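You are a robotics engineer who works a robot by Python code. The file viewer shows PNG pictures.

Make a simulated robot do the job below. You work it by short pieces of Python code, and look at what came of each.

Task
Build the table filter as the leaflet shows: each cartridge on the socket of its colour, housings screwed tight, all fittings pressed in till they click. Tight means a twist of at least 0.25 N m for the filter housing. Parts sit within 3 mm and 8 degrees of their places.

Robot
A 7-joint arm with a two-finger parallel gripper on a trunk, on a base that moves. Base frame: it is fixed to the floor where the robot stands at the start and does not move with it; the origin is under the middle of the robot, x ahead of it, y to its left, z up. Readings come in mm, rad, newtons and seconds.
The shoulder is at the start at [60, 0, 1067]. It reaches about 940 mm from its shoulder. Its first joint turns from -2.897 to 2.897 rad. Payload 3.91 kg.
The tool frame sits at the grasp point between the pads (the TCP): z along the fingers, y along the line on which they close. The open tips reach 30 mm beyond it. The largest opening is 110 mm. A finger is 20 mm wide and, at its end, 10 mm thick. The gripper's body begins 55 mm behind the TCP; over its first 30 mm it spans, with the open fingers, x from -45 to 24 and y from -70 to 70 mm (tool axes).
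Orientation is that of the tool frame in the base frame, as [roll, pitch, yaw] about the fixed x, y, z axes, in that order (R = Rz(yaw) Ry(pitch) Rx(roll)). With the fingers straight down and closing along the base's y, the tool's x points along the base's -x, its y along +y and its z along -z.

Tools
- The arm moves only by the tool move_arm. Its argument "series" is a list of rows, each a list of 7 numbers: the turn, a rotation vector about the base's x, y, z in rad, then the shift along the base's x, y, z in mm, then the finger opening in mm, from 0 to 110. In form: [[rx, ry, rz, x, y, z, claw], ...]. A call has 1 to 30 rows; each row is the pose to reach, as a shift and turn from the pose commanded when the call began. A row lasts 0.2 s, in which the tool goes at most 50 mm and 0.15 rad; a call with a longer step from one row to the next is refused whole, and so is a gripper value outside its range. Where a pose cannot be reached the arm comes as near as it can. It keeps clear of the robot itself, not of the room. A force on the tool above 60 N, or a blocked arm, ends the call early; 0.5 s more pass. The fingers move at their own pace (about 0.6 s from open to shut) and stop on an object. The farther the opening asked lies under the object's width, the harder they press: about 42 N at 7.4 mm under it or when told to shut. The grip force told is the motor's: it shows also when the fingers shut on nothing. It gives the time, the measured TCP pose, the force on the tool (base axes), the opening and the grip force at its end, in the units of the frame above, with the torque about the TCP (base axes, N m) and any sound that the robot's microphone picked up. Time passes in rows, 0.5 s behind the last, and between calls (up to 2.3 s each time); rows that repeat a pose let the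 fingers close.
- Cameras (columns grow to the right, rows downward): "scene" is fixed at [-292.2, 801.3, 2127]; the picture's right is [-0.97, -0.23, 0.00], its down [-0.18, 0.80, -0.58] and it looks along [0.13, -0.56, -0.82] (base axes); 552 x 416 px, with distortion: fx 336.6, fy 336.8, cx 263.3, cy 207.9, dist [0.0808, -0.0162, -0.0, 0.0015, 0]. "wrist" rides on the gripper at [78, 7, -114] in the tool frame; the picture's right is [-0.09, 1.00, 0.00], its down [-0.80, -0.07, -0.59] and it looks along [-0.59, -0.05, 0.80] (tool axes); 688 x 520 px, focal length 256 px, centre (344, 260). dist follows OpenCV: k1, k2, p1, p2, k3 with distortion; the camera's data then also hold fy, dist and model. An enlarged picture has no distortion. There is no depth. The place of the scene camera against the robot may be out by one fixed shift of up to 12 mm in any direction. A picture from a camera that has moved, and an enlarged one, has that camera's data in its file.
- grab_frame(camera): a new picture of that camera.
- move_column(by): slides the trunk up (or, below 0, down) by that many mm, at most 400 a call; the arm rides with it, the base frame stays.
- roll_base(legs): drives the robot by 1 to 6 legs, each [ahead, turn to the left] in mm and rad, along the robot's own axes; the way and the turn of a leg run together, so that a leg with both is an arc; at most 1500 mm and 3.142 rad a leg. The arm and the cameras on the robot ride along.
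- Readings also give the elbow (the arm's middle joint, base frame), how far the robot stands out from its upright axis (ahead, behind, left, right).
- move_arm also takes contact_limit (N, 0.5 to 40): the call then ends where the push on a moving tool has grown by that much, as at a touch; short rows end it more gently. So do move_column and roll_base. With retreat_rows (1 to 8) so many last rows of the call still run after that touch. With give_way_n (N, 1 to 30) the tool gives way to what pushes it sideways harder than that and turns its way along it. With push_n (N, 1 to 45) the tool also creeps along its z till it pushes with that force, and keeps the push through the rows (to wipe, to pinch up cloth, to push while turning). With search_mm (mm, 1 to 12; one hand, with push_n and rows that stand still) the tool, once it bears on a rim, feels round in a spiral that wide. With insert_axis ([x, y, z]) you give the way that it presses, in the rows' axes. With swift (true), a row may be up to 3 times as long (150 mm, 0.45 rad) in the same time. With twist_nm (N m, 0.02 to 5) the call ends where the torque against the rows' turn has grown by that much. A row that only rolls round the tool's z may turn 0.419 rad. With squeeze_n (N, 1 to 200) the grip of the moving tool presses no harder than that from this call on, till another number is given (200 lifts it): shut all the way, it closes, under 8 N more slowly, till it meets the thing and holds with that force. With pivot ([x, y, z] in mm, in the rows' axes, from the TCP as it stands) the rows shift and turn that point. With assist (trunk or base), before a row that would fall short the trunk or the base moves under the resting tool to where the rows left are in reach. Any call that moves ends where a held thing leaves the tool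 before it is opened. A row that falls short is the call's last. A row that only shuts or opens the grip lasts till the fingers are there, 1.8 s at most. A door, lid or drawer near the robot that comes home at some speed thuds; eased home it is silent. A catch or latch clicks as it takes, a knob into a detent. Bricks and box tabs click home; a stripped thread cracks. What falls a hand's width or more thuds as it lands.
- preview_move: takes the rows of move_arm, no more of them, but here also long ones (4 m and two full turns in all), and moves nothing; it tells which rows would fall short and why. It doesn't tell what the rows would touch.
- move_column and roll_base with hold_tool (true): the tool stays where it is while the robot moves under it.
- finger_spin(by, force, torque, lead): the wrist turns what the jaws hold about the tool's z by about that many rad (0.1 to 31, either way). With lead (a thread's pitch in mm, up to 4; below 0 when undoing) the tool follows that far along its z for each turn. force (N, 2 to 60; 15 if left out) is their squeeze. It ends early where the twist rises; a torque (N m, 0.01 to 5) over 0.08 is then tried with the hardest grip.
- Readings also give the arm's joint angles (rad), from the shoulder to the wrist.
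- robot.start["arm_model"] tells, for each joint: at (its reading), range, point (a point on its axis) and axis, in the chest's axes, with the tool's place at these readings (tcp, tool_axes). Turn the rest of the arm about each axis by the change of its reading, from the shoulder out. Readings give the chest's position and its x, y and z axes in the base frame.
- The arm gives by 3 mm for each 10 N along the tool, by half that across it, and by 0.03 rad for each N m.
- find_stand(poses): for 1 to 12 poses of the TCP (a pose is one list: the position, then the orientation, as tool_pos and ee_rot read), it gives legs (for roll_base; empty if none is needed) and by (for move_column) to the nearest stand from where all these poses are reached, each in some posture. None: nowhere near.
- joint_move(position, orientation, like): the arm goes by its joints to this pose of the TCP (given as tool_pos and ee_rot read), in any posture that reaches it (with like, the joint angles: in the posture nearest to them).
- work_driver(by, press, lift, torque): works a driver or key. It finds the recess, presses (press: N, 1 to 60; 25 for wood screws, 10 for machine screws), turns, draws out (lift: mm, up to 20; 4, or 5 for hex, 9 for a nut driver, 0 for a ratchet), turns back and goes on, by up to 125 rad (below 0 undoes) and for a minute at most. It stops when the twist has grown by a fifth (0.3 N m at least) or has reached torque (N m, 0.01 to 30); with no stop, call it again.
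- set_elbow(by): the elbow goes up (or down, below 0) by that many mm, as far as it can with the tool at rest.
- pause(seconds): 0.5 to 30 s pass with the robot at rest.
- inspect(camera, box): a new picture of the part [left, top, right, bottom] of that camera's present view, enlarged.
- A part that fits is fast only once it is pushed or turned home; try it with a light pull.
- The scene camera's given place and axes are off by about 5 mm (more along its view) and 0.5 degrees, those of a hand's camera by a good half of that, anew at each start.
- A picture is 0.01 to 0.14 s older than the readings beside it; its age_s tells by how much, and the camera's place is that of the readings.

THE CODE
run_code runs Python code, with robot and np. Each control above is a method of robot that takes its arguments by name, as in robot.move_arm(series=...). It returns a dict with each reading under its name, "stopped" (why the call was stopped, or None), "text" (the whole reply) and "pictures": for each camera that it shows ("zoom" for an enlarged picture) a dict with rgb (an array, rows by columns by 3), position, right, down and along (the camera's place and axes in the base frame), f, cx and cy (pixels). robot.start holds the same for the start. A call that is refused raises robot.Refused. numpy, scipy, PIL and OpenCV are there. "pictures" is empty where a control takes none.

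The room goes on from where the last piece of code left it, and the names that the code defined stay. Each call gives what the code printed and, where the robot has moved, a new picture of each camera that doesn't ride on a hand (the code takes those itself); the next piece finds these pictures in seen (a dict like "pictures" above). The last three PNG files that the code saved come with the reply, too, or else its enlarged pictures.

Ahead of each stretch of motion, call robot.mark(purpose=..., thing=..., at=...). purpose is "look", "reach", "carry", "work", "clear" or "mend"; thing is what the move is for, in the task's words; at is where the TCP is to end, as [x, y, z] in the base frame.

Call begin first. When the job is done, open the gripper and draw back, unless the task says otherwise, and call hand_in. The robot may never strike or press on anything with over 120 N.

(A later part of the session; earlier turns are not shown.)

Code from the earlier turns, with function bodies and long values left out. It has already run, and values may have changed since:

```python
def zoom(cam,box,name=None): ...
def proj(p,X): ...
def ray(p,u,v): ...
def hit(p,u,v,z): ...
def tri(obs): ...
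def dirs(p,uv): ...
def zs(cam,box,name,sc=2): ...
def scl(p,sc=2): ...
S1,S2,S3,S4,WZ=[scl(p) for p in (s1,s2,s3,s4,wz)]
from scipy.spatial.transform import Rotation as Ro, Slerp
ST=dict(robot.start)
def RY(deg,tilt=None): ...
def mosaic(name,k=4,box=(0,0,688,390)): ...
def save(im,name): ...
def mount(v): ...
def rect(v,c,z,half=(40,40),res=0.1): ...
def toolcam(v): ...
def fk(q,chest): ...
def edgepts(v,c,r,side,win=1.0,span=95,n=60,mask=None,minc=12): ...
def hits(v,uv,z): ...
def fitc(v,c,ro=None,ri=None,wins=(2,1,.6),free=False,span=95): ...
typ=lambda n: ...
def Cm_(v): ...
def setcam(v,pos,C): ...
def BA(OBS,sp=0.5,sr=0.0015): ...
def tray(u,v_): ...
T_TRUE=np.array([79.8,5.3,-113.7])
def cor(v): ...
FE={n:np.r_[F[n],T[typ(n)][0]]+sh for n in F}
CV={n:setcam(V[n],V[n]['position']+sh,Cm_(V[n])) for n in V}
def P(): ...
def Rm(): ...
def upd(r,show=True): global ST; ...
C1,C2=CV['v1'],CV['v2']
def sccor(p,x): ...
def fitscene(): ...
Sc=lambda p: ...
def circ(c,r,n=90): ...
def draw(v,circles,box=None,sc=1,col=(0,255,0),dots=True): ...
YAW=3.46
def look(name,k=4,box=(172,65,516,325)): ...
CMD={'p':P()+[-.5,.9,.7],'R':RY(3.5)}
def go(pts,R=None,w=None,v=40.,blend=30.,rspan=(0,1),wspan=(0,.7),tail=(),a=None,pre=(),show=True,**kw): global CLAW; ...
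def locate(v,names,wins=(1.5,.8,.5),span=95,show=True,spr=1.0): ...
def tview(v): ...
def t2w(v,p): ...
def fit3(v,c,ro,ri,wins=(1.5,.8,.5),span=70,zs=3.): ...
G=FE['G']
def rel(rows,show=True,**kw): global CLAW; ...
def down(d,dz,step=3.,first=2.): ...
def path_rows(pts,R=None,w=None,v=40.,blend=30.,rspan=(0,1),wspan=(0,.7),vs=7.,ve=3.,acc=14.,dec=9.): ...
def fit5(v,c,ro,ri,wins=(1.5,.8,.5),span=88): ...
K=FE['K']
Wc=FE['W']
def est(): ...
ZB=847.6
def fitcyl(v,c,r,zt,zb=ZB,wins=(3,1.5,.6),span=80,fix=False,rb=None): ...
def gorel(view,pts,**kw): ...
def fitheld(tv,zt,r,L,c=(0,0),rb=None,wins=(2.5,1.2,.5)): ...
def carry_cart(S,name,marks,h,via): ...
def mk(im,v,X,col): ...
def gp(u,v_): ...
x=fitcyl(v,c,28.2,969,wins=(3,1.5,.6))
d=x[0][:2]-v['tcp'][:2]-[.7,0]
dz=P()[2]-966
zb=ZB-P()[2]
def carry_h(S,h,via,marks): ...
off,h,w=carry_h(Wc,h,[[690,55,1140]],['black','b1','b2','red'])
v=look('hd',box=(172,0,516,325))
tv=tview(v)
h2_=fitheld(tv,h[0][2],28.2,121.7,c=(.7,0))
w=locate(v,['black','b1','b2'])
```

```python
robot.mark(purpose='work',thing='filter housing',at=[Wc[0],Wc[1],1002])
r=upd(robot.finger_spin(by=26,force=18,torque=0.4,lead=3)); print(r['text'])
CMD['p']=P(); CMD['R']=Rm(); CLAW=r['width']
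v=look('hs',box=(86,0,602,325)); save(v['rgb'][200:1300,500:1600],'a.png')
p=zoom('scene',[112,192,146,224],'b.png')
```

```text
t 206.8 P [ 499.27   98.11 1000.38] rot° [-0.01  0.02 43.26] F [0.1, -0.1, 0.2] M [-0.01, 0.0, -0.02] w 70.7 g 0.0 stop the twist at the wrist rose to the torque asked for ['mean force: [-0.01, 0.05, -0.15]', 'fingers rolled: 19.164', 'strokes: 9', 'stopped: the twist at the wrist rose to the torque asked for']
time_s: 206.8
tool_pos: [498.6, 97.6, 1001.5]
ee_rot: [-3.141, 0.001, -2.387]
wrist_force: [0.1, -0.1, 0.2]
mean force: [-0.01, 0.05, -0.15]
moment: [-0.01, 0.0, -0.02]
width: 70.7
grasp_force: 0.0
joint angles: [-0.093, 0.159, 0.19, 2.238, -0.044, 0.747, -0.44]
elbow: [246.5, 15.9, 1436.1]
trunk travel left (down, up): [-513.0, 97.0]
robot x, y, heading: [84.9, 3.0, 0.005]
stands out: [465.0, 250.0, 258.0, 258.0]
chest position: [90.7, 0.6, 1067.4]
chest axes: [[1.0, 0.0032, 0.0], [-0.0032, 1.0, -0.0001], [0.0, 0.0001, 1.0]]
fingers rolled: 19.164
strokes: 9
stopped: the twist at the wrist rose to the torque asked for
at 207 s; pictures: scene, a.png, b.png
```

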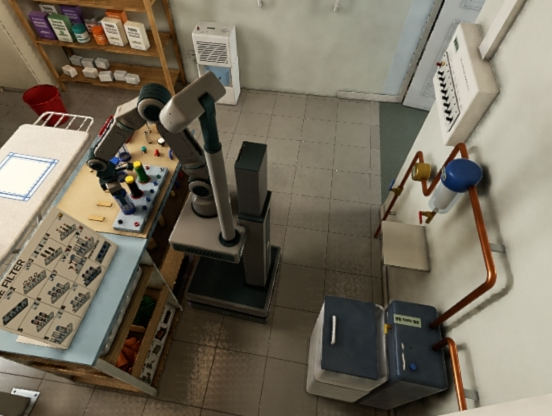

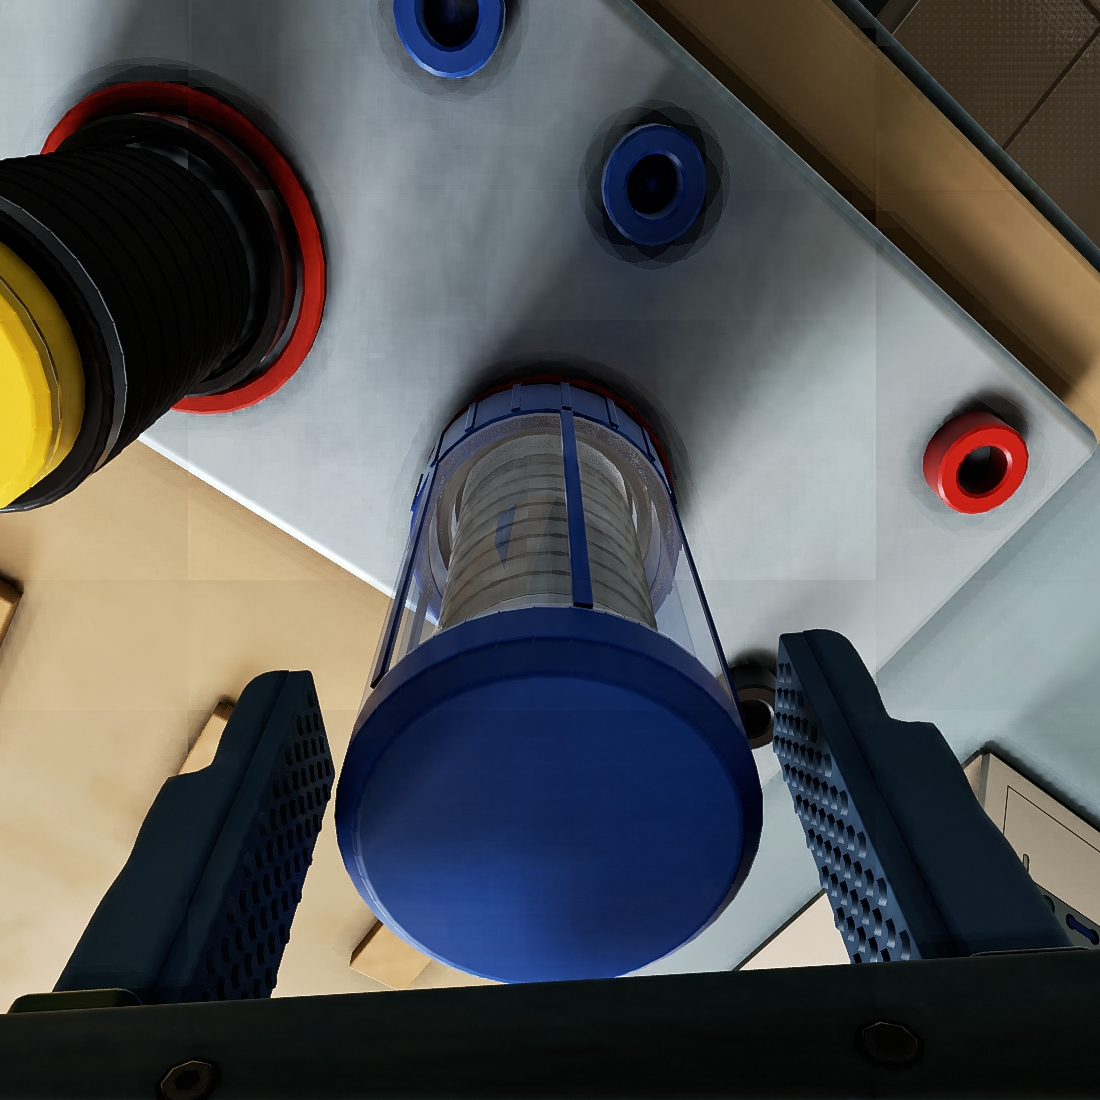

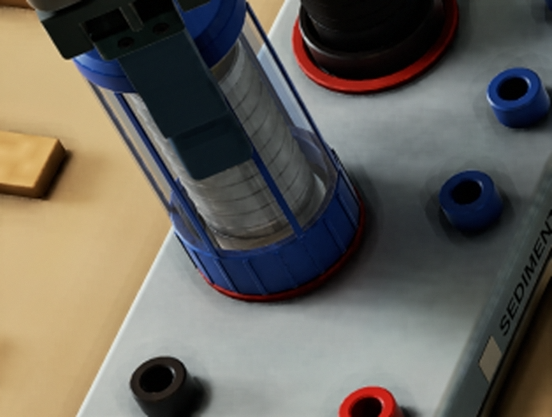

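```python
w=locate(v,['K','b1','b2','red']); print(fitcyl(w,Wc[:2],28.2,1002.7,zb=881,wins=(2,1,.5)))
def pick_h(c,via):
    robot.mark(purpose='reach',thing='filter housing',at=[c[0],c[1],966])
    p=P()
    r=go([[p[0],p[1],1062]]+via+[[*c,1050],[*c,1012]],R=RY(YAW),w=72,rspan=(.15,.9),v=42,blend=22)
    v=look('h_h',box=(172,65,516,325))
    x=fitcyl(v,c,28.2,969.3,wins=(3,1.5,.6),fix=True); print(x,v['tcp'])
    d=x[0][:2]-v['tcp'][:2]-[.7,0]; dz=P()[2]-967
    assert np.abs(d).max()<5
    r=rel([[*(d*f),-dz*g] for f,g in ((.5,.12),(1,.36),(1,.62),(1,.83),(1,.95),(1,1),(1,1))]+[[*d,-dz,0]],squeeze_n=22)
    v=look('h_g',box=(172,65,516,325)); tv=tview(v); zb=ZB-P()[2]
    h=fitheld(tv,zb+121.7,28.2,121.7,c=(.7,0)); print(h)
    save(draw(tv,[(h[0],28.2),(h[1],28.2)],box=(300,100,1100,1040),sc=.9,col=(255,0,255)),'b.png')
    return h
h=pick_h(np.array([636.3,-87.7]),[])
assert 54<ST['width']<58 and np.abs(h[1][:2]).max()<3
off,h,w=carry_h(K,h,[[630,-80,1145]],['b1','b2','b3','b4'])
```

```text
locate [-0.04 -0.35 -0.05 -0.17 -0.06  0.39] med 0.15 n 385 tcp [499.36  97.6  999.83]
(array([ 499.16,   97.27,   28.51, 1003.25]), np.float64(0.16), 52, 50)
t 209.8 P [ 635.1   -88.43 1011.07] rot° [-0.13  0.08  3.71] F [0.0, -0.6, 0.0] M [-0.04, -0.01, 0.05] w 71.5 g 0.0 stop None []
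(array([636.23, -87.57,  28.21, 969.75]), np.float64(0.19), 60, 55) [ 634.85  -88.48 1010.64]
t 212.4 P [634.84 -88.43 967.32] rot° [-0.17 -0.12  3.78] F [0.9, 0.3, 1.1] M [0.01, -0.07, -0.01] w 54.8 g 21.4 stop None ['mean force: [0.02, 0.09, -0.09]']
(array([ 0.97, -0.07,  1.98]), array([   0.28,    0.37, -119.72]), np.float64(0.11), np.float64(0.11))
t 215.8 P [ 504.34    6.87 1016.12] rot° [0.07 0.32 3.61] F [-0.1, 0.3, -1.9] M [-0.03, 0.0, 0.01] w 54.7 g 24.9 stop None []
[ 504.28    7.08 1015.82] [503.96   6.84]
(array([ 0.93, -0.03,  1.98]), array([   0.13,    0.33, -119.72]), np.float64(0.12), np.float64(0.08))
locate [ 0.83  0.33 -0.28  0.1  -0.24  0.81] med 0.1 n 433 tcp [ 504.9    7.  1015.5]
off [0.16 0.26 4.64] top off [  1.62  -0.2  126.33]
at 216 s; pictures: scene, b.png, a.png
```

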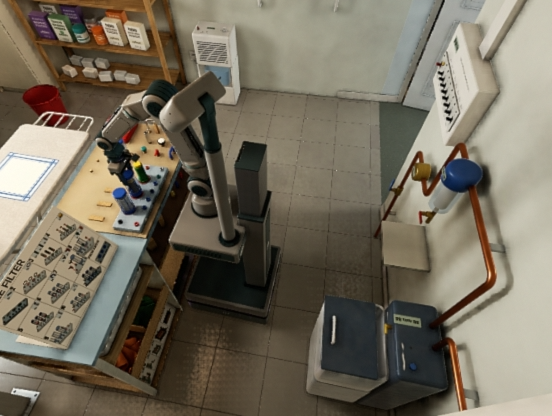

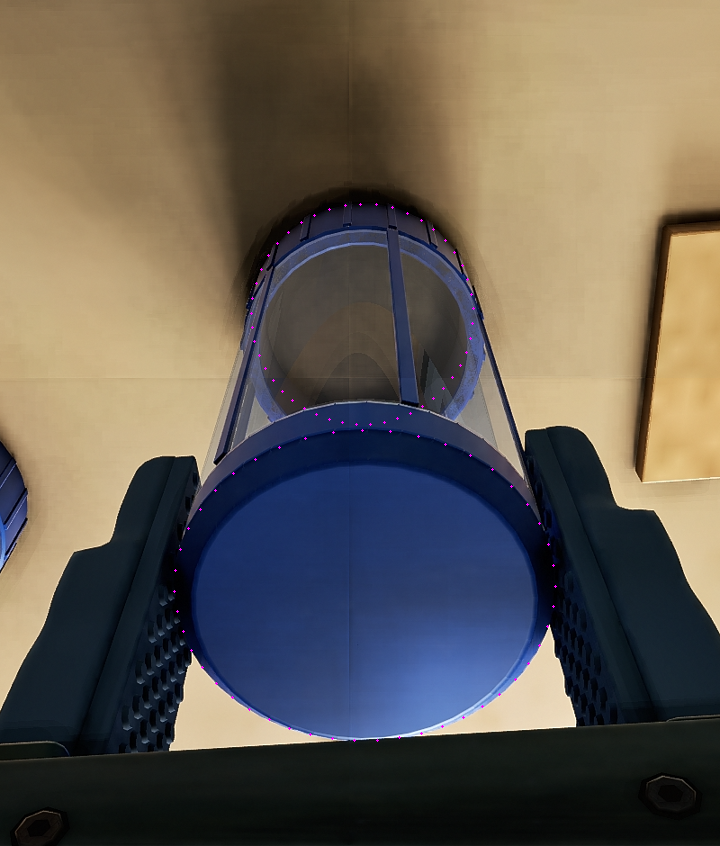

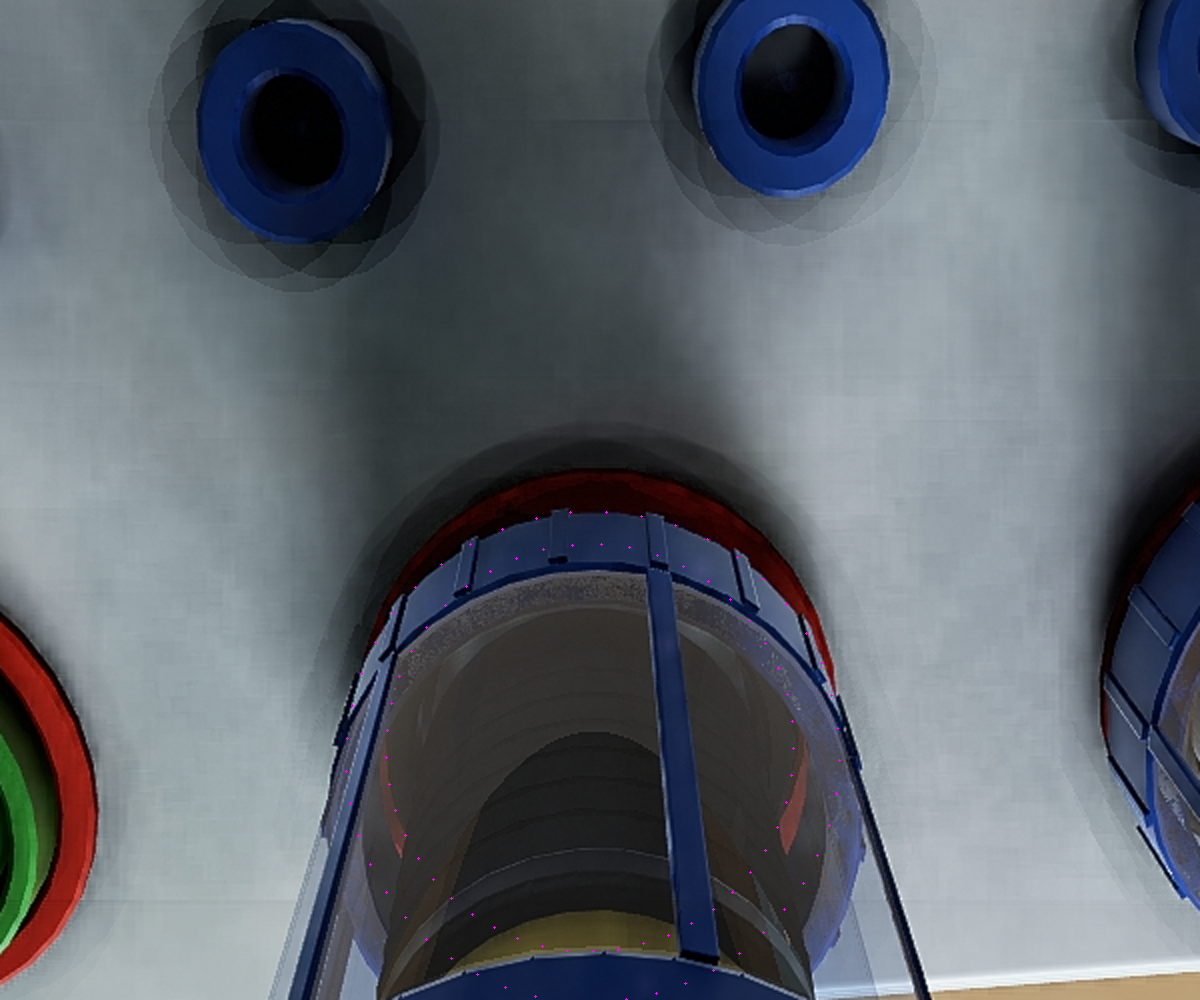

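```python
def seat_h(S,off,h,marks,box):
    global CLAW
    r=rel(down(-.7*off[:2],14,2.5,first=1.5),contact_limit=7)
    v=look('hd',box=(172,0,516,325)); tv=tview(v)
    h2_=fitheld(tv,h[0][2],28.2,121.7,c=(.7,0)); print(h2_)
    w=locate(v,marks); o=t2w(w,h2_[1])-S; print('off',o)
    if o[2]<-.6 and np.abs(o[:2]).max()<1.2:
        robot.mark(purpose='work',thing='filter housing',at=[S[0],S[1],1001])
        r=upd(robot.finger_spin(by=26,force=18,torque=0.4,lead=3))
        CMD['p']=P(); CMD['R']=Rm(); CLAW=r['width']
        v=look('hs',box=(86,0,602,325)); save(v['rgb'][200:1300,500:1600],'a.png')
        w=locate(v,marks); print(fitcyl(w,S[:2],28.2,1002.7,zb=881,wins=(2,1,.5)))
    p=zoom('scene',box,'b.png')
seat_h(K,off,h,['b2','b3','b4'],[116,168,166,222])
```

```text
t 217.2 P [ 504.44    7.56 1009.87] rot° [0.   0.32 3.65] F [0.0, 0.7, -0.3] M [-0.06, 0.08, 0.0] w 54.7 g 25.0 stop stopped in row 4: the force on the tool changed by as much as was asked; the commanded pose now lies on the row's line, as far along as the tool got ["stopped in row 4: the force on the tool changed by as much as was asked; the commanded pose now lies on the row's line, as far along as the tool got"]
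(array([ 0.95, -0.1 ,  1.98]), array([   0.45,   -0.11, -119.72]), np.float64(0.12), np.float64(0.08))
locate [ 0.42 -0.12  1.2   0.   -0.13 -0.25] med 0.08 n 331 tcp [ 504.62    7.23 1009.87]
off [ 0.05 -0.1  -1.  ]
t 290.5 P [ 505.2     7.99 1000.52] rot° [ 0.04 -0.01 42.87] F [1.2, -0.1, -0.4] M [-0.02, 0.02, -0.05] w 69.7 g 0.0 stop the twist at the wrist rose to the torque asked for ['mean force: [0.02, 0.24, 0.03]', 'fingers rolled: 18.972', 'strokes: 9', 'stopped: the twist at the wrist rose to the torque asked for']
locate [-0.78 -0.42  0.27 -0.19  0.26 -0.28] med 0.13 n 349 tcp [ 504.64    7.6  1000.13]
(array([ 504.52,    7.44,   28.39, 1003.38]), np.float64(0.17), 53, 56)
at 291 s; pictures: scene, a.png, b.png
```

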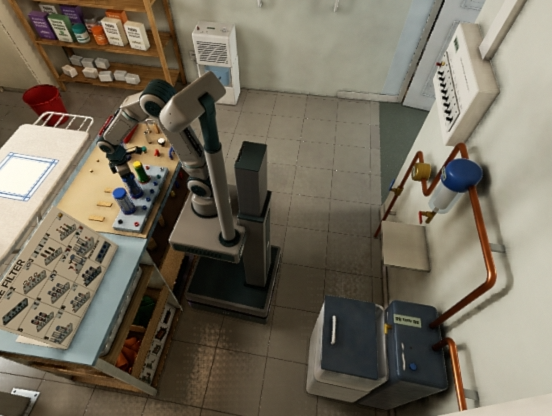

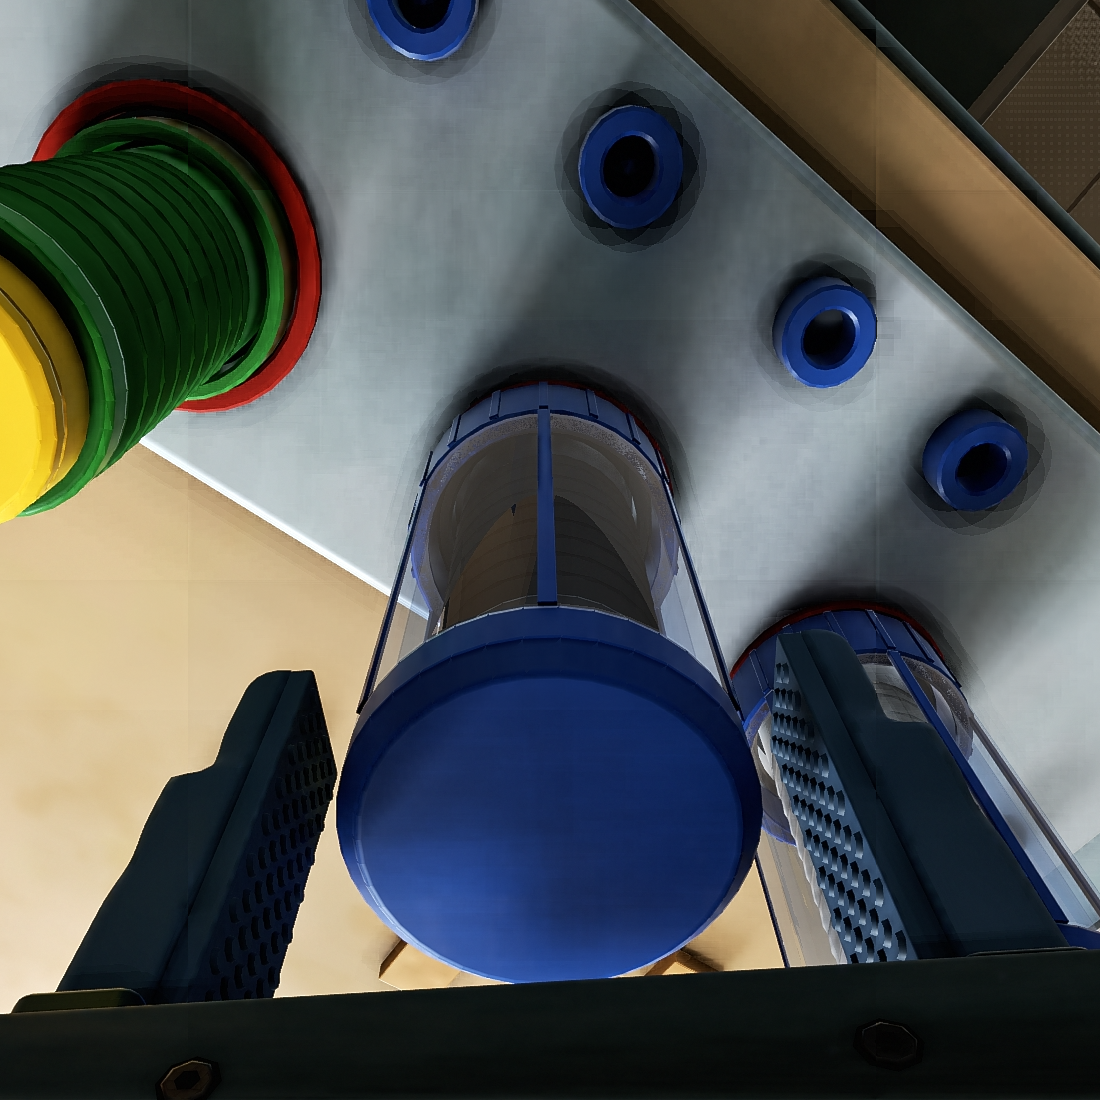

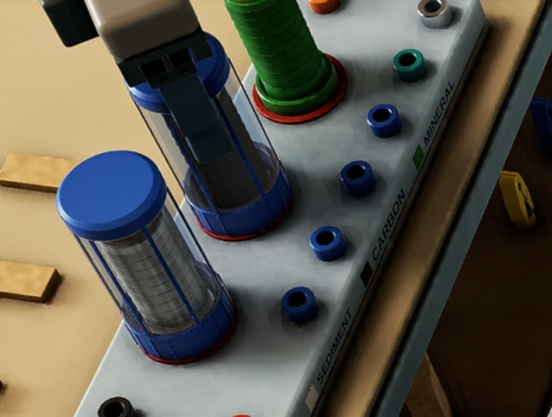

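```python
h=pick_h(np.array([680.3,-212.5]),[])
assert 54<ST['width']<58 and np.abs(h[1][:2]).max()<3
off,h,w=carry_h(G,h,[[650,-195,1145]],['teal','grey','b3','b4'])
```

```text
t 293.8 P [ 680.68 -212.58 1011.22] rot° [0.09 0.29 3.61] F [-0.5, 0.2, 0.0] M [0.03, -0.03, 0.0] w 72.1 g 0.0 stop None []
(array([ 679.65, -214.56,   28.2 ,  969.54]), np.float64(0.19), 60, 54) [ 679.84 -213.82 1010.7 ]
t 296.6 P [ 678.41 -214.1   968.5 ] rot° [0.23 0.04 3.64] F [-1.6, 0.7, -0.1] M [0.13, 0.03, 0.03] w 55.1 g 21.6 stop None ['mean force: [-0.32, -0.08, 0.47]']
(array([2.9 , 0.45, 0.8 ]), array([   2.48,   -0.05, -120.9 ]), np.float64(0.2), np.float64(0.13))
t 300.4 P [ 506.32  -82.35 1016.61] rot° [-0.23  0.07  3.6 ] F [0.7, 0.1, -1.3] M [-0.01, -0.04, 0.02] w 54.9 g 24.2 stop None []
[ 507.32  -82.46 1016.79] [507.17 -82.58]
(array([ 3.26, -0.83,  0.8 ]), array([   2.34,   -0.05, -120.9 ]), np.float64(0.15), np.float64(0.09))
locate [ 0.56 -0.28 -0.93  0.29 -0.11 -0.15] med 0.17 n 452 tcp [ 506.63  -82.74 1015.81]
off [-0.8  -0.65  3.77] top off [  0.28  -0.88 125.47]
at 300 s; pictures: scene, b.png, a.png
```

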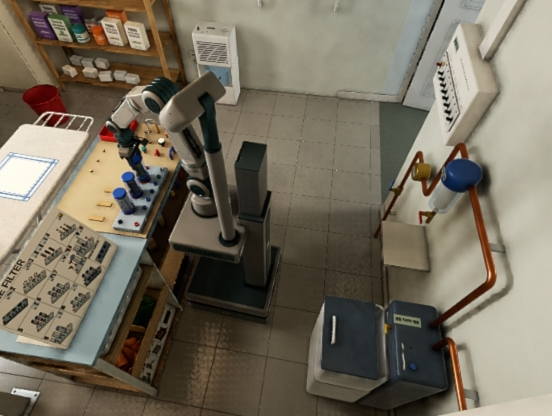

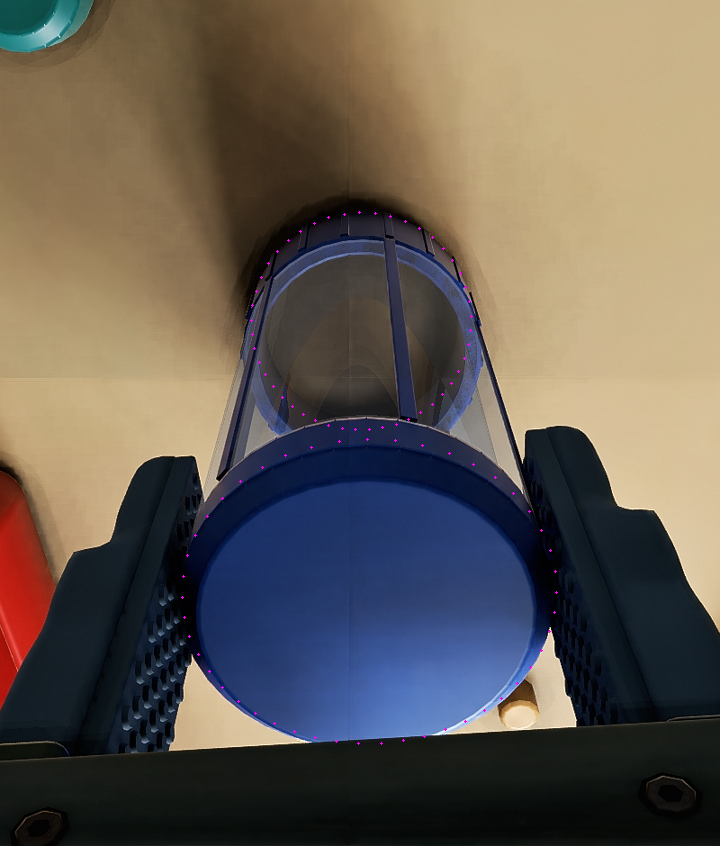

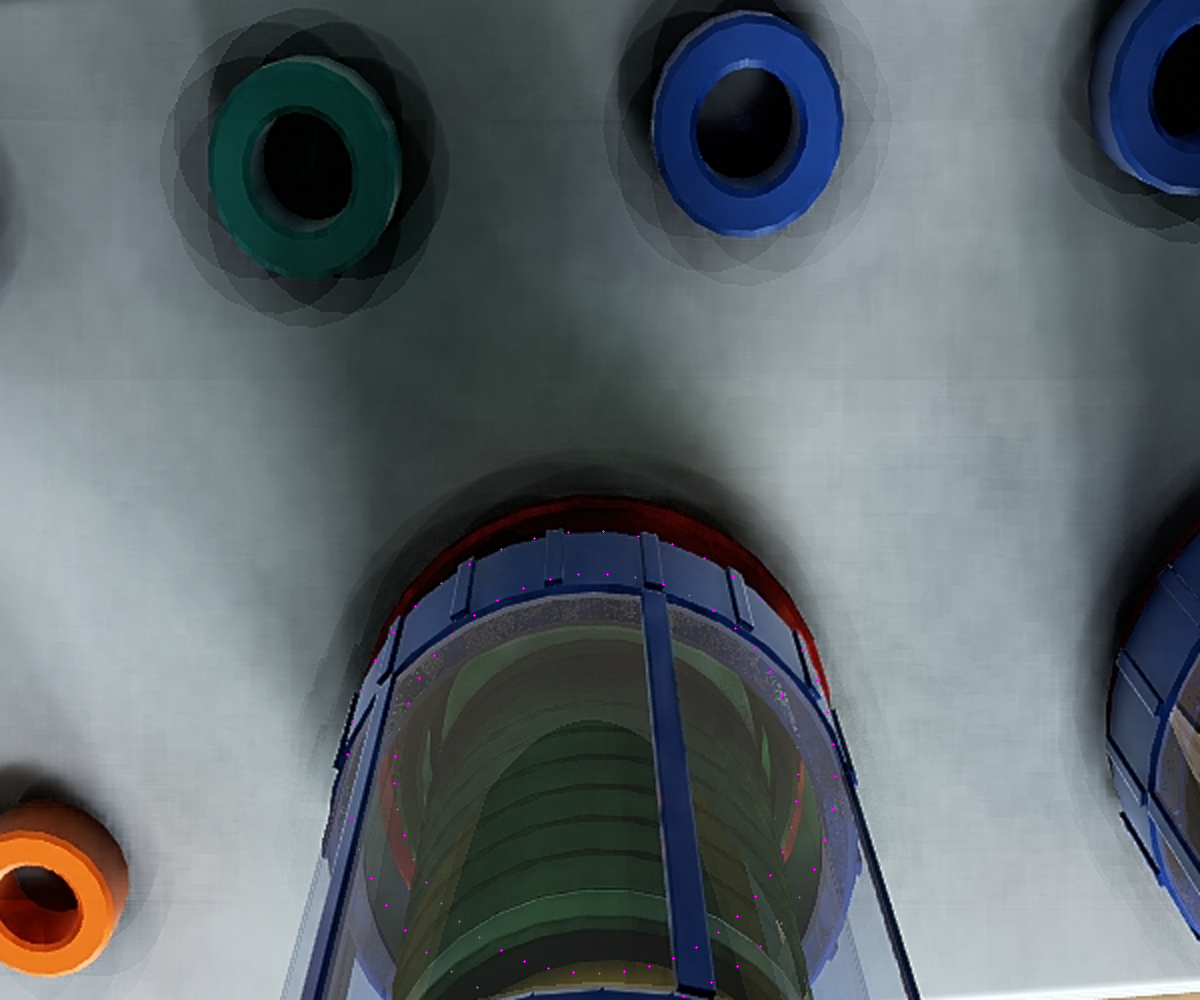

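```python
S=G; marks=['teal','grey','b3','b4']
r=rel(down(-.7*off[:2],14,2.5,first=1.5),contact_limit=7)
v=look('hd',box=(172,0,516,325)); tv=tview(v)
h2_=fitheld(tv,h[0][2],28.2,121.7,c=(2.5,0)); print(h2_)
w=locate(v,marks); o=t2w(w,h2_[1])-S; print('off',o)
if o[2]<-.6 and np.abs(o[:2]).max()<1.2:
    robot.mark(purpose='work',thing='filter housing',at=[S[0],S[1],1001])
    d=S[:2]-w['tcp'][:2]-[.3,0]
    r=rel([[0,0,0,63],[*d,0]])
    r=upd(robot.finger_spin(by=26,force=18,torque=0.4,lead=3))
    CMD['p']=P(); CMD['R']=Rm(); CLAW=r['width']
    v=look('hs',box=(0,0,688,325)); save(v['rgb'][::2,::2],'a.png')
    w=locate(v,marks); print(fitcyl(w,S[:2],28.2,1002.7,zb=881,wins=(2,1,.5)))
p=zoom('scene',[116,158,176,222],'b.png')
```

```text
t 301.9 P [ 506.94  -82.98 1011.8 ] rot° [-0.2  -0.01  3.6 ] F [-0.2, 0.0, 0.4] M [0.01, -0.03, -0.02] w 54.9 g 25.7 stop stopped in row 5: the force on the tool changed by as much as was asked; the commanded pose now lies on the row's line, as far along as the tool got ["stopped in row 5: the force on the tool changed by as much as was asked; the commanded pose now lies on the row's line, as far along as the tool got"]
(array([ 2.97, -0.88,  0.8 ]), array([   2.62,    0.24, -120.9 ]), np.float64(0.17), np.float64(0.08))
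locate [ 0.83  0.72 -0.39  0.74 -0.2  -0.13] med 0.08 n 456 tcp [ 507.18  -82.55 1010.9 ]
off [ 0.08 -0.01 -1.15]
t 302.9 P [ 509.8   -83.3  1011.32] rot° [-0.21 -0.    3.57] F [0.1, -0.1, 0.5] M [0.02, 0.02, -0.01] w 63.0 g 0.1 stop None []
t 370.1 P [ 509.39  -81.16 1002.05] rot° [  -0.5    -0.13 -139.04] F [-0.1, 0.3, 0.0] M [-0.01, 0.0, -0.02] w 69.8 g 0.1 stop the twist at the wrist rose to the torque asked for ['mean force: [0.27, 0.12, 0.2]', 'fingers rolled: 18.85', 'strokes: 8', 'stopped: the twist at the wrist rose to the torque asked for']
locate [-0.43  0.16  0.66  0.05  0.27 -0.05] med 0.45 n 108 tcp [ 507.82  -79.87 1002.5 ]
(array([ 508.39,  -81.01,   28.45, 1004.13]), np.float64(0.35), 21, 39)
at 370 s; pictures: scene, a.png, b.png
```

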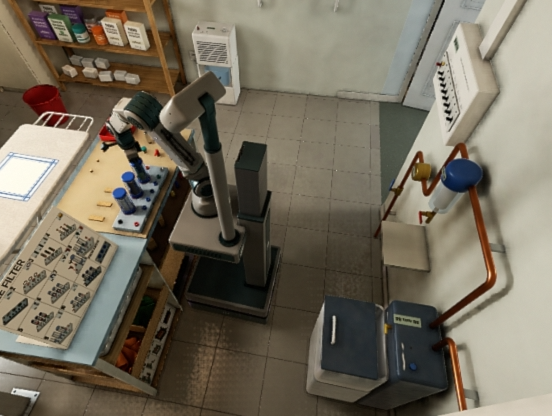

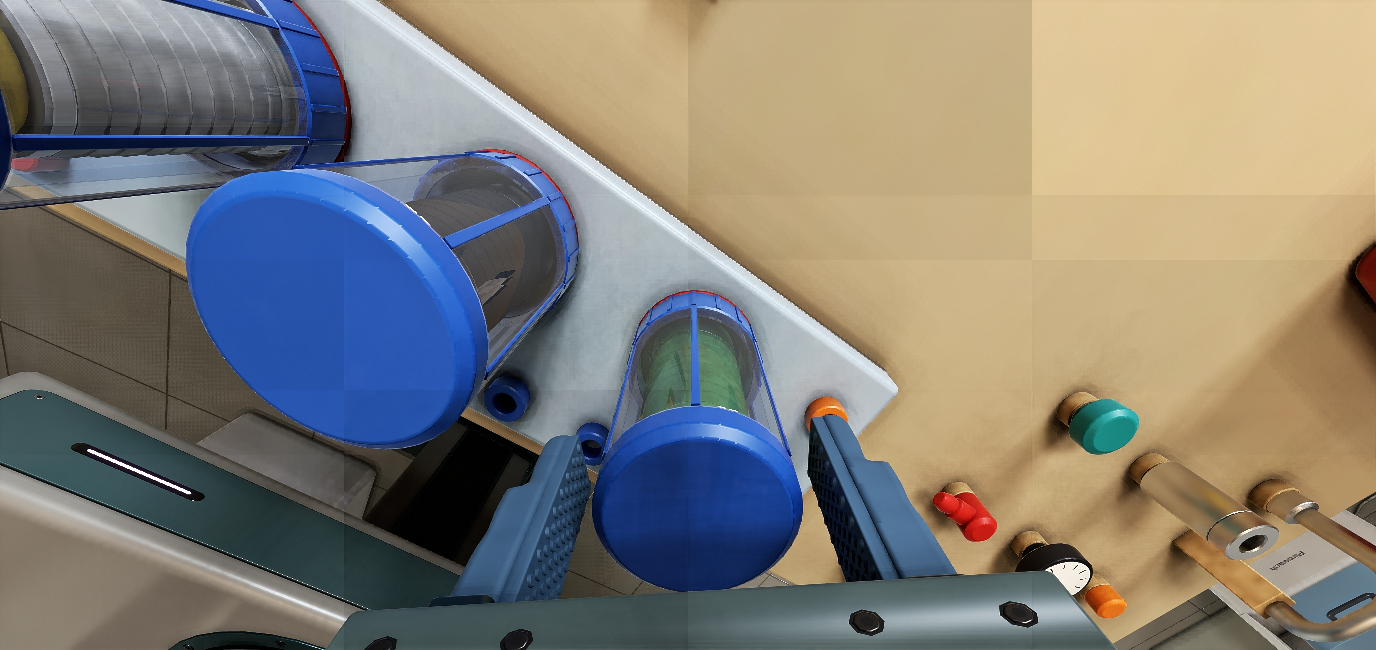

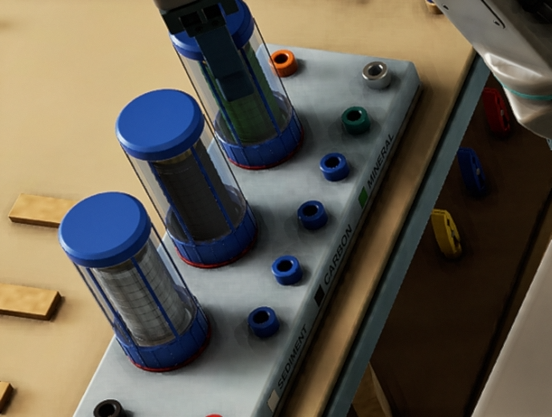

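```python
CV['hs3']=v
SS1=Sc(S1); V0=CV['v0']
HB={}
for n,a_ in dict(A1=(675,707),A2=(715,615),B1=(772,489),B2=(812,402),red=(486,656),gauge=(553,518),orange=(614,384),teal=(297,612),riser=(368,476),spout=(367,316)).items():
    c=hit(SS1,*a_,850.5); f=fitc(C1,[c[0],c[1],ZB],ri=9.4,wins=(3,1.5,.7),span=70); HB[n]=f[0]; print(n,c,f[0],round(f[2],2))
print('topA',tri([(SS1,668,570),(C1,545+200,541)]),'topB',tri([(SS1,764,355),(C1,185+200,580)]))
save(draw(C1,[((c[0],c[1],z),9.4) for c in HB.values() for z in (ZB,859.6)],box=(230,440,1030,1180),sc=1.8,col=(0,255,0)),'a.png')
save(draw(V0,[((c[0],c[1],z),r_) for n,c in HB.items() if n[0] in 'AB' for z,r_ in ((ZB,9.4),(859.6,9.4),(872,8))],box=(350,510,800,680),sc=4,col=(0,255,0)),'b.png')
print(ST['joint angles'])
```

```text
A1 [ 453.46 -263.59  850.5 ] [ 451.74 -263.33  847.6 ] 0.07
A2 [ 456.51 -308.81  850.5 ] [ 454.56 -308.19  847.6 ] 0.05
B1 [ 460.05 -373.13  850.5 ] [ 458.38 -373.24  847.6 ] 0.09
B2 [ 462.34 -419.16  850.5 ] [ 461.29 -418.04  847.6 ] 0.1
red [ 528.4  -272.12  850.5 ] [ 527.49 -271.28  847.6 ] 0.05
gauge [ 532.26 -341.8   850.5 ] [ 531.59 -341.32  847.6 ] 0.07
orange [ 537.65 -412.21  850.5 ] [ 535.77 -411.41  847.6 ] 0.12
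teal [ 603.18 -277.58  850.5 ] [ 602.19 -277.92  847.6 ] 0.08
riser [ 606.91 -347.28  850.5 ] [ 607.3  -346.77  847.6 ] 0.07
spout [ 642.58 -426.48  850.5 ] [ 642.1  -425.05  847.6 ] 0.09
topA (array([ 447.62, -271.71,  907.69]), [array([-6.3,  6.4]), array([-13.7,  -5.8])]) topB (array([ 456.92, -383.72,  900.29]), [array([-2.5, 12.5]), array([-21.4,   1.2])])
[-0.635, 0.281, -0.969, 2.211, 0.316, 0.798, 1.89]
at 370 s; pictures: a.png, b.png
```

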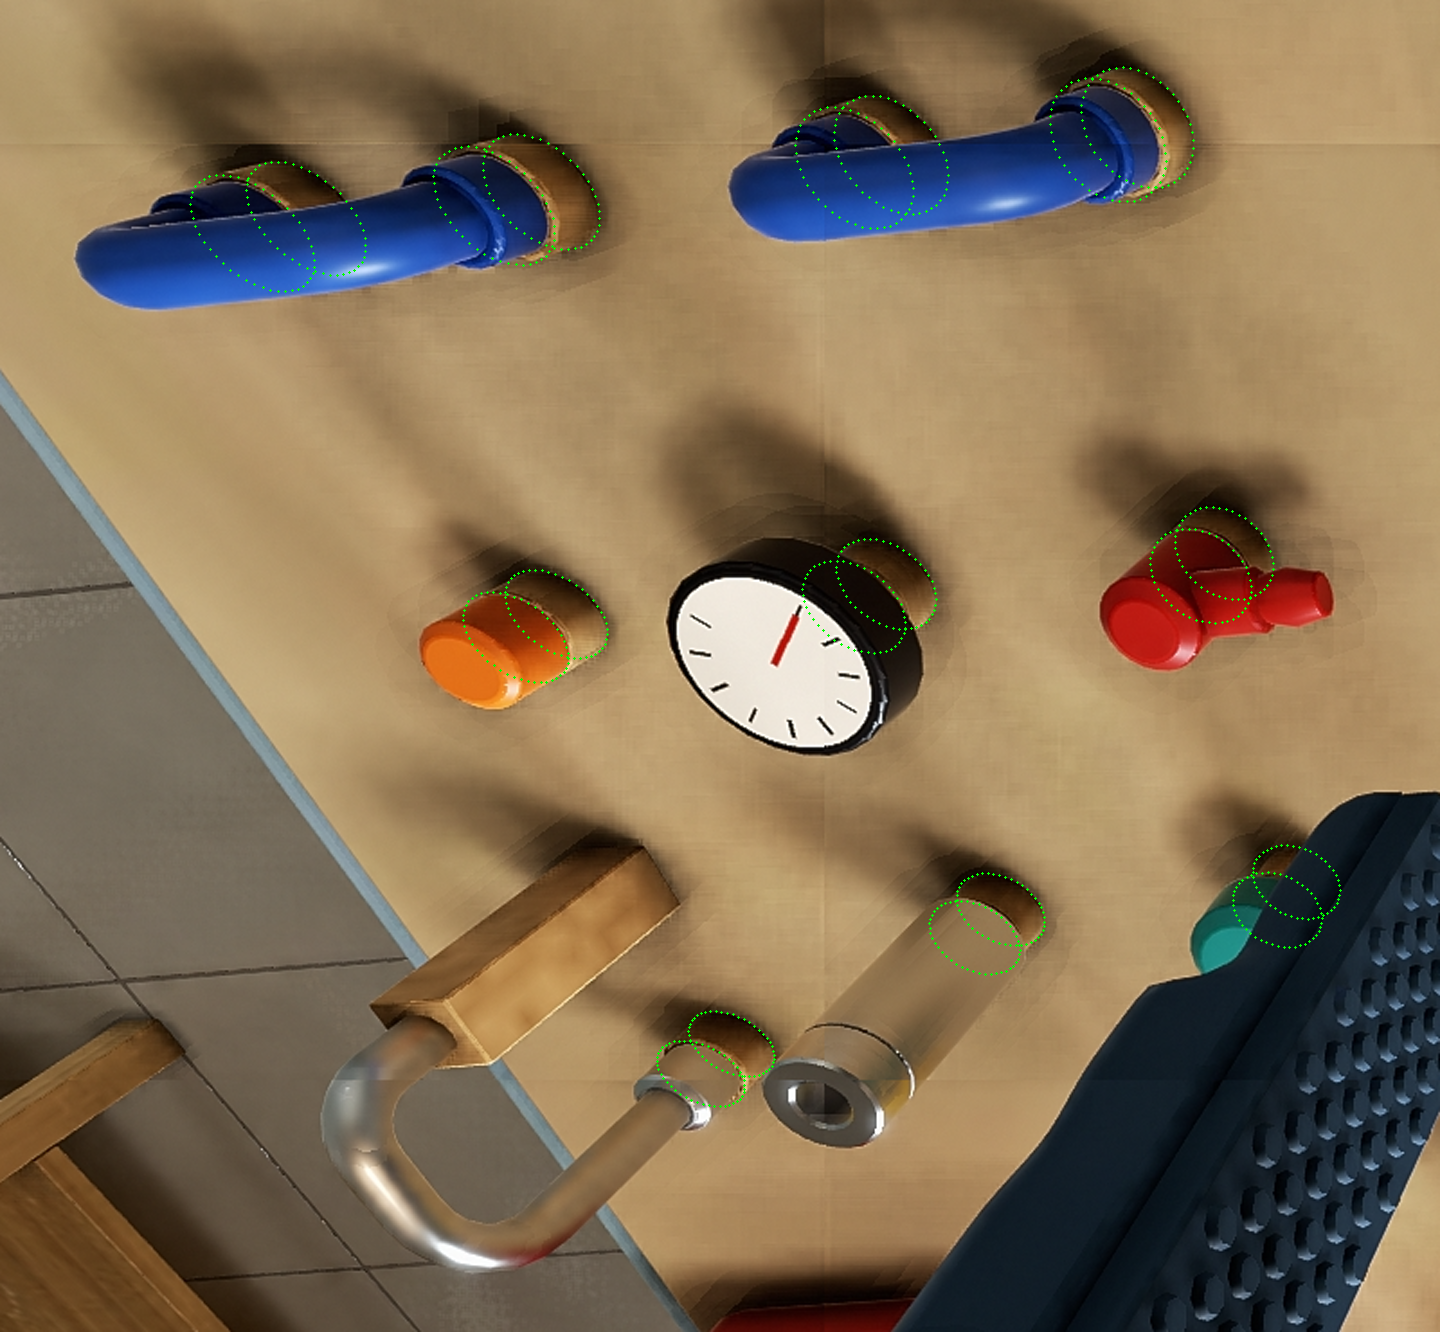

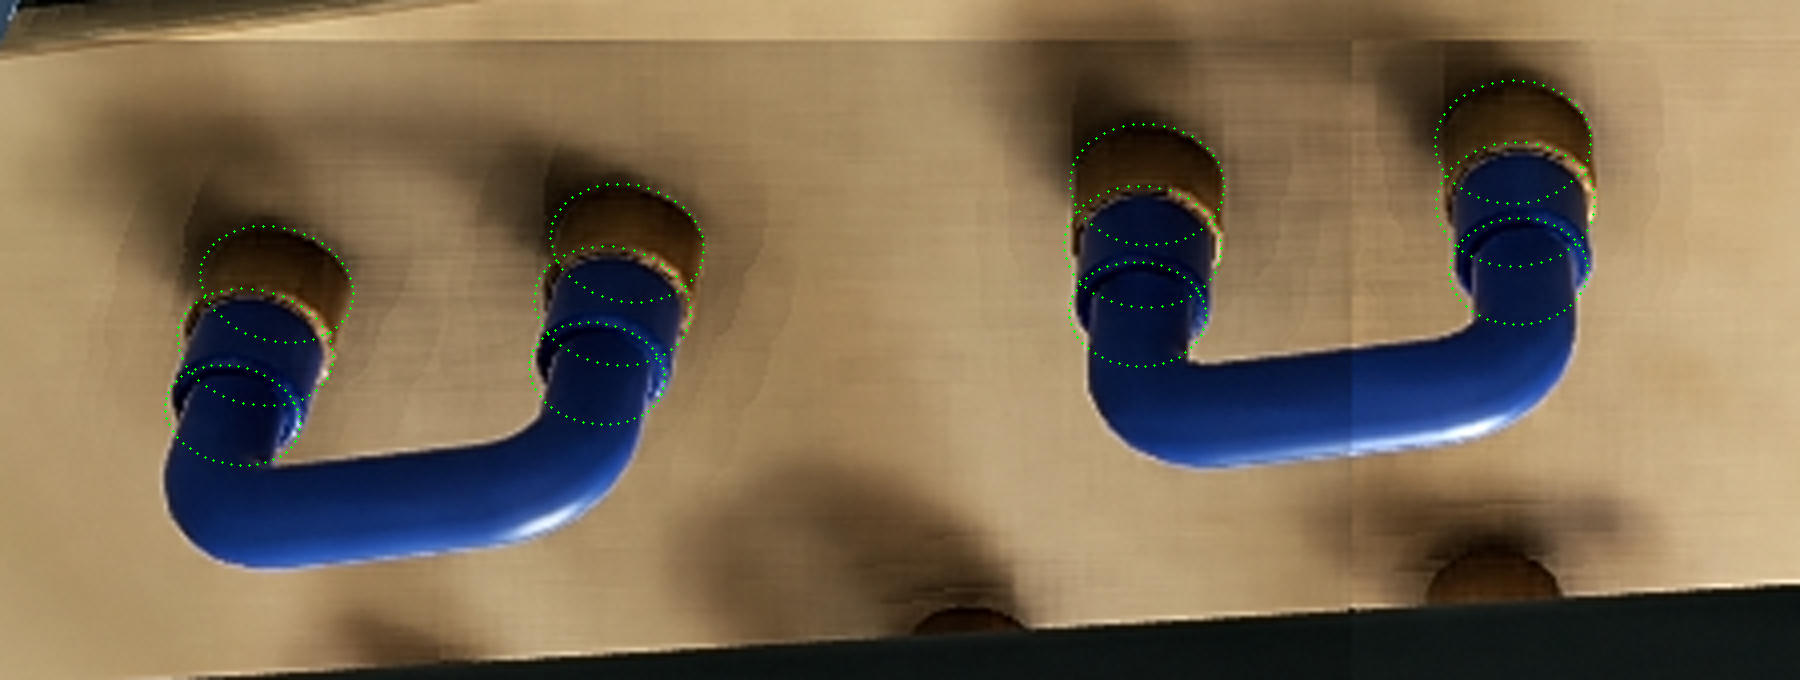

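```python
d=ray(V0,350+337.5,510+100); print('pipe axis',V0['position']+d*(453.1-V0['position'][0])/d[0])
u=proj(Sc(seen['scene']),P()+[0,0,70]); print(u)
HS=Sc(scl(zoom('scene',[u[0]-26,u[1]-22,u[0]+26,u[1]+22]),2))
im=HS['rgb'].copy(); Rt=Rm().as_matrix(); p=P()
mk(im,HS,p+Rt@T_TRUE,(255,0,255))
for x in (-45,-24,24):
    for y in (-56,0,56):
        for z in (-54,-84): mk(im,HS,p+Rt@np.array([x,y,z]),(0,255,0) if y else (255,255,0))
save(im,'a.png')
```

```text
pipe axis [ 453.1  -283.    891.09]
[130.75 150.62]
at 370 s; pictures: a.png
```

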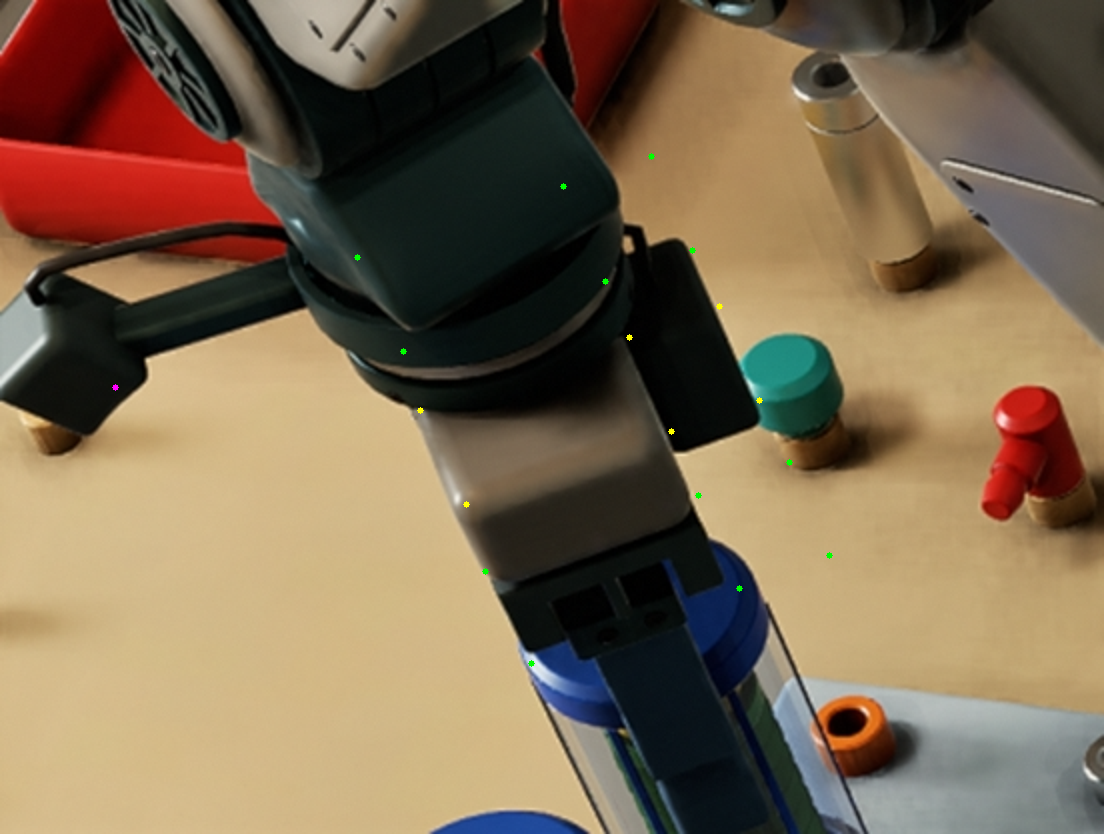

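```python
def RH(psi=0.,tilt=0.): return Ro.from_euler('z',YAW+psi,degrees=True)*Ro.from_euler('y',-tilt,degrees=True)*RY(0)
def boxpts(x,y,z,st=3.):
    g=[np.linspace(a,b,max(2,int(abs(b-a)/st)+1)) for a,b in (x,y,z)]
    Q=np.stack(np.meshgrid(*g,indexing='ij'),-1)
    return np.concatenate([Q[[0,-1]].reshape(-1,3),Q[:,[0,-1]].reshape(-1,3),Q[:,:,[0,-1]].reshape(-1,3)])
def handpts(w):
    D=dict(body=boxpts((-24,24),(-57,57),(-102,-53.6)),back=boxpts((-45,-24),(-15,15),(-97,-56)),cam=boxpts((66,112),(-12,22),(-145,-103)),wrist=boxpts((-42,42),(-42,42),(-200,-102),6))
    D['fing']=np.concatenate([boxpts((-10,10),(s*w/2,s*(w/2+t)),z,2) for s in(1,-1) for t,z in((10.5,(0,31.4)),(15,(-54,2)))])
    return D
def clear(p,R,w,obs):
    out={}
    for n,Q in handpts(w).items():
        X=R.apply(Q)+p; best=(1e9,'')
        for m,(cx,cy,r_,zt) in obs.items():
            dr=np.hypot(X[:,0]-cx,X[:,1]-cy)-r_; dz=X[:,2]-zt
            d=np.where((dr<0)&(dz<0),np.maximum(dr,dz),np.hypot(np.maximum(dr,0),np.maximum(dz,0))).min()
            if d<best[0]: best=(round(float(d),1),m)
        out[n]=best
    return out
HOUS={n:(FE[n][0],FE[n][1],28.6,1006.5) for n in 'GKW'}
def tcp_for(g,R,back=26.4): return np.array(g,float)-R.apply([0,0,back])
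DZ=30.0
m12=(FE['b1']+FE['b2'])/2; m34=(FE['b3']+FE['b4'])/2
plan=dict(br12=(m12,898.2,RH(0,10),70),br34=(m34,898.2,RH(0,10),70),gauge=(FE['black'],914,RH(-90,12),50),red=(FE['red'],899,RH(-90,12),30),teal=(FE['teal'],900,RH(-8,12),36),teal0=(FE['teal'],900,RH(0,12),36),teal2=(FE['teal'],900,RH(0,18),36),orange=(FE['orange'],898,RH(90,12),28),orange2=(FE['orange'],898,RH(60,18),28),riser=(FE['grey'],925,RH(0,0),34))
for n,(c,z,R,w_) in plan.items():
    t=tcp_for([c[0],c[1],z],R); print(n,t,clear(t,R,w_,HOUS))
def prev(seq):
    rows=[[*(R*Rm().inv()).as_rotvec(),*(np.array(t)-P()),70] for t,R in seq]
    return robot.preview_move(series=[[float(a) for a in q] for q in rows])['text']
R10=RH(0,10); mA=(HB['A1']+HB['A2'])/2; mB=(HB['B1']+HB['B2'])/2
print(prev([([480,-200,1060],RH(-70,5)),([449,-286,990],R10),(tcp_for([*mA[:2],868.2],R10),R10),([445,-286,975],R10),([433,50,975],R10),(tcp_for([*m12[:2],898.2],R10),R10),([433,50,975],R10),([433,-44,975],R10),(tcp_for([*m34[:2],898.2],R10),R10)]))
```

```text
br12 [433.    50.42 924.2 ] {'body': (25.6, 'K'), 'back': (15.1, 'W'), 'cam': (124.5, 'W'), 'wrist': (30.2, 'W'), 'fing': (24.6, 'K')}
br34 [438.71 -44.26 924.2 ] {'body': (25.6, 'K'), 'back': (15.0, 'G'), 'cam': (125.1, 'K'), 'wrist': (30.2, 'G'), 'fing': (24.6, 'G')}
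gauge [504.25 172.87 939.82] {'body': (34.5, 'W'), 'back': (14.4, 'W'), 'cam': (134.3, 'W'), 'wrist': (49.8, 'W'), 'fing': (32.4, 'W')}
red [430.45 168.32 924.82] {'body': (34.7, 'W'), 'back': (36.5, 'W'), 'cam': (138.1, 'W'), 'wrist': (41.0, 'W'), 'fing': (41.8, 'W')}
teal [ 441.89 -110.81  925.82] {'body': (24.4, 'G'), 'back': (9.2, 'G'), 'cam': (123.3, 'G'), 'wrist': (32.6, 'G'), 'fing': (20.7, 'G')}
teal0 [ 441.88 -111.58  925.82] {'body': (28.5, 'G'), 'back': (9.7, 'G'), 'cam': (127.0, 'G'), 'wrist': (34.8, 'G'), 'fing': (24.5, 'G')}
teal2 [ 439.21 -111.74  925.11] {'body': (37.2, 'G'), 'back': (19.0, 'G'), 'cam': (138.1, 'G'), 'wrist': (45.2, 'G'), 'fing': (24.3, 'G')}
orange [ 524.15 -157.14  923.82] {'body': (34.5, 'G'), 'back': (14.4, 'G'), 'cam': (132.8, 'G'), 'wrist': (37.3, 'G'), 'fing': (30.6, 'G')}
orange2 [ 520.18 -158.96  923.11] {'body': (28.9, 'G'), 'back': (19.1, 'G'), 'cam': (131.2, 'G'), 'wrist': (37.7, 'G'), 'fing': (19.8, 'G')}
riser [ 450.06 -156.05  951.4 ] {'body': (13.3, 'G'), 'back': (29.4, 'G'), 'cam': (119.8, 'G'), 'wrist': (47.4, 'G'), 'fing': (37.3, 'G')}
would fall short: row 5, 6, 7, 8, 9 (row 5: joint 4 at its end (1 is at the shoulder); short by 109.0 mm and 0.0 rad; the last pose is in reach with the trunk moved by -100.0 mm; with assist the robot looks for a place from which the rows are in reach)
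at 370 s; pictures: scene
```

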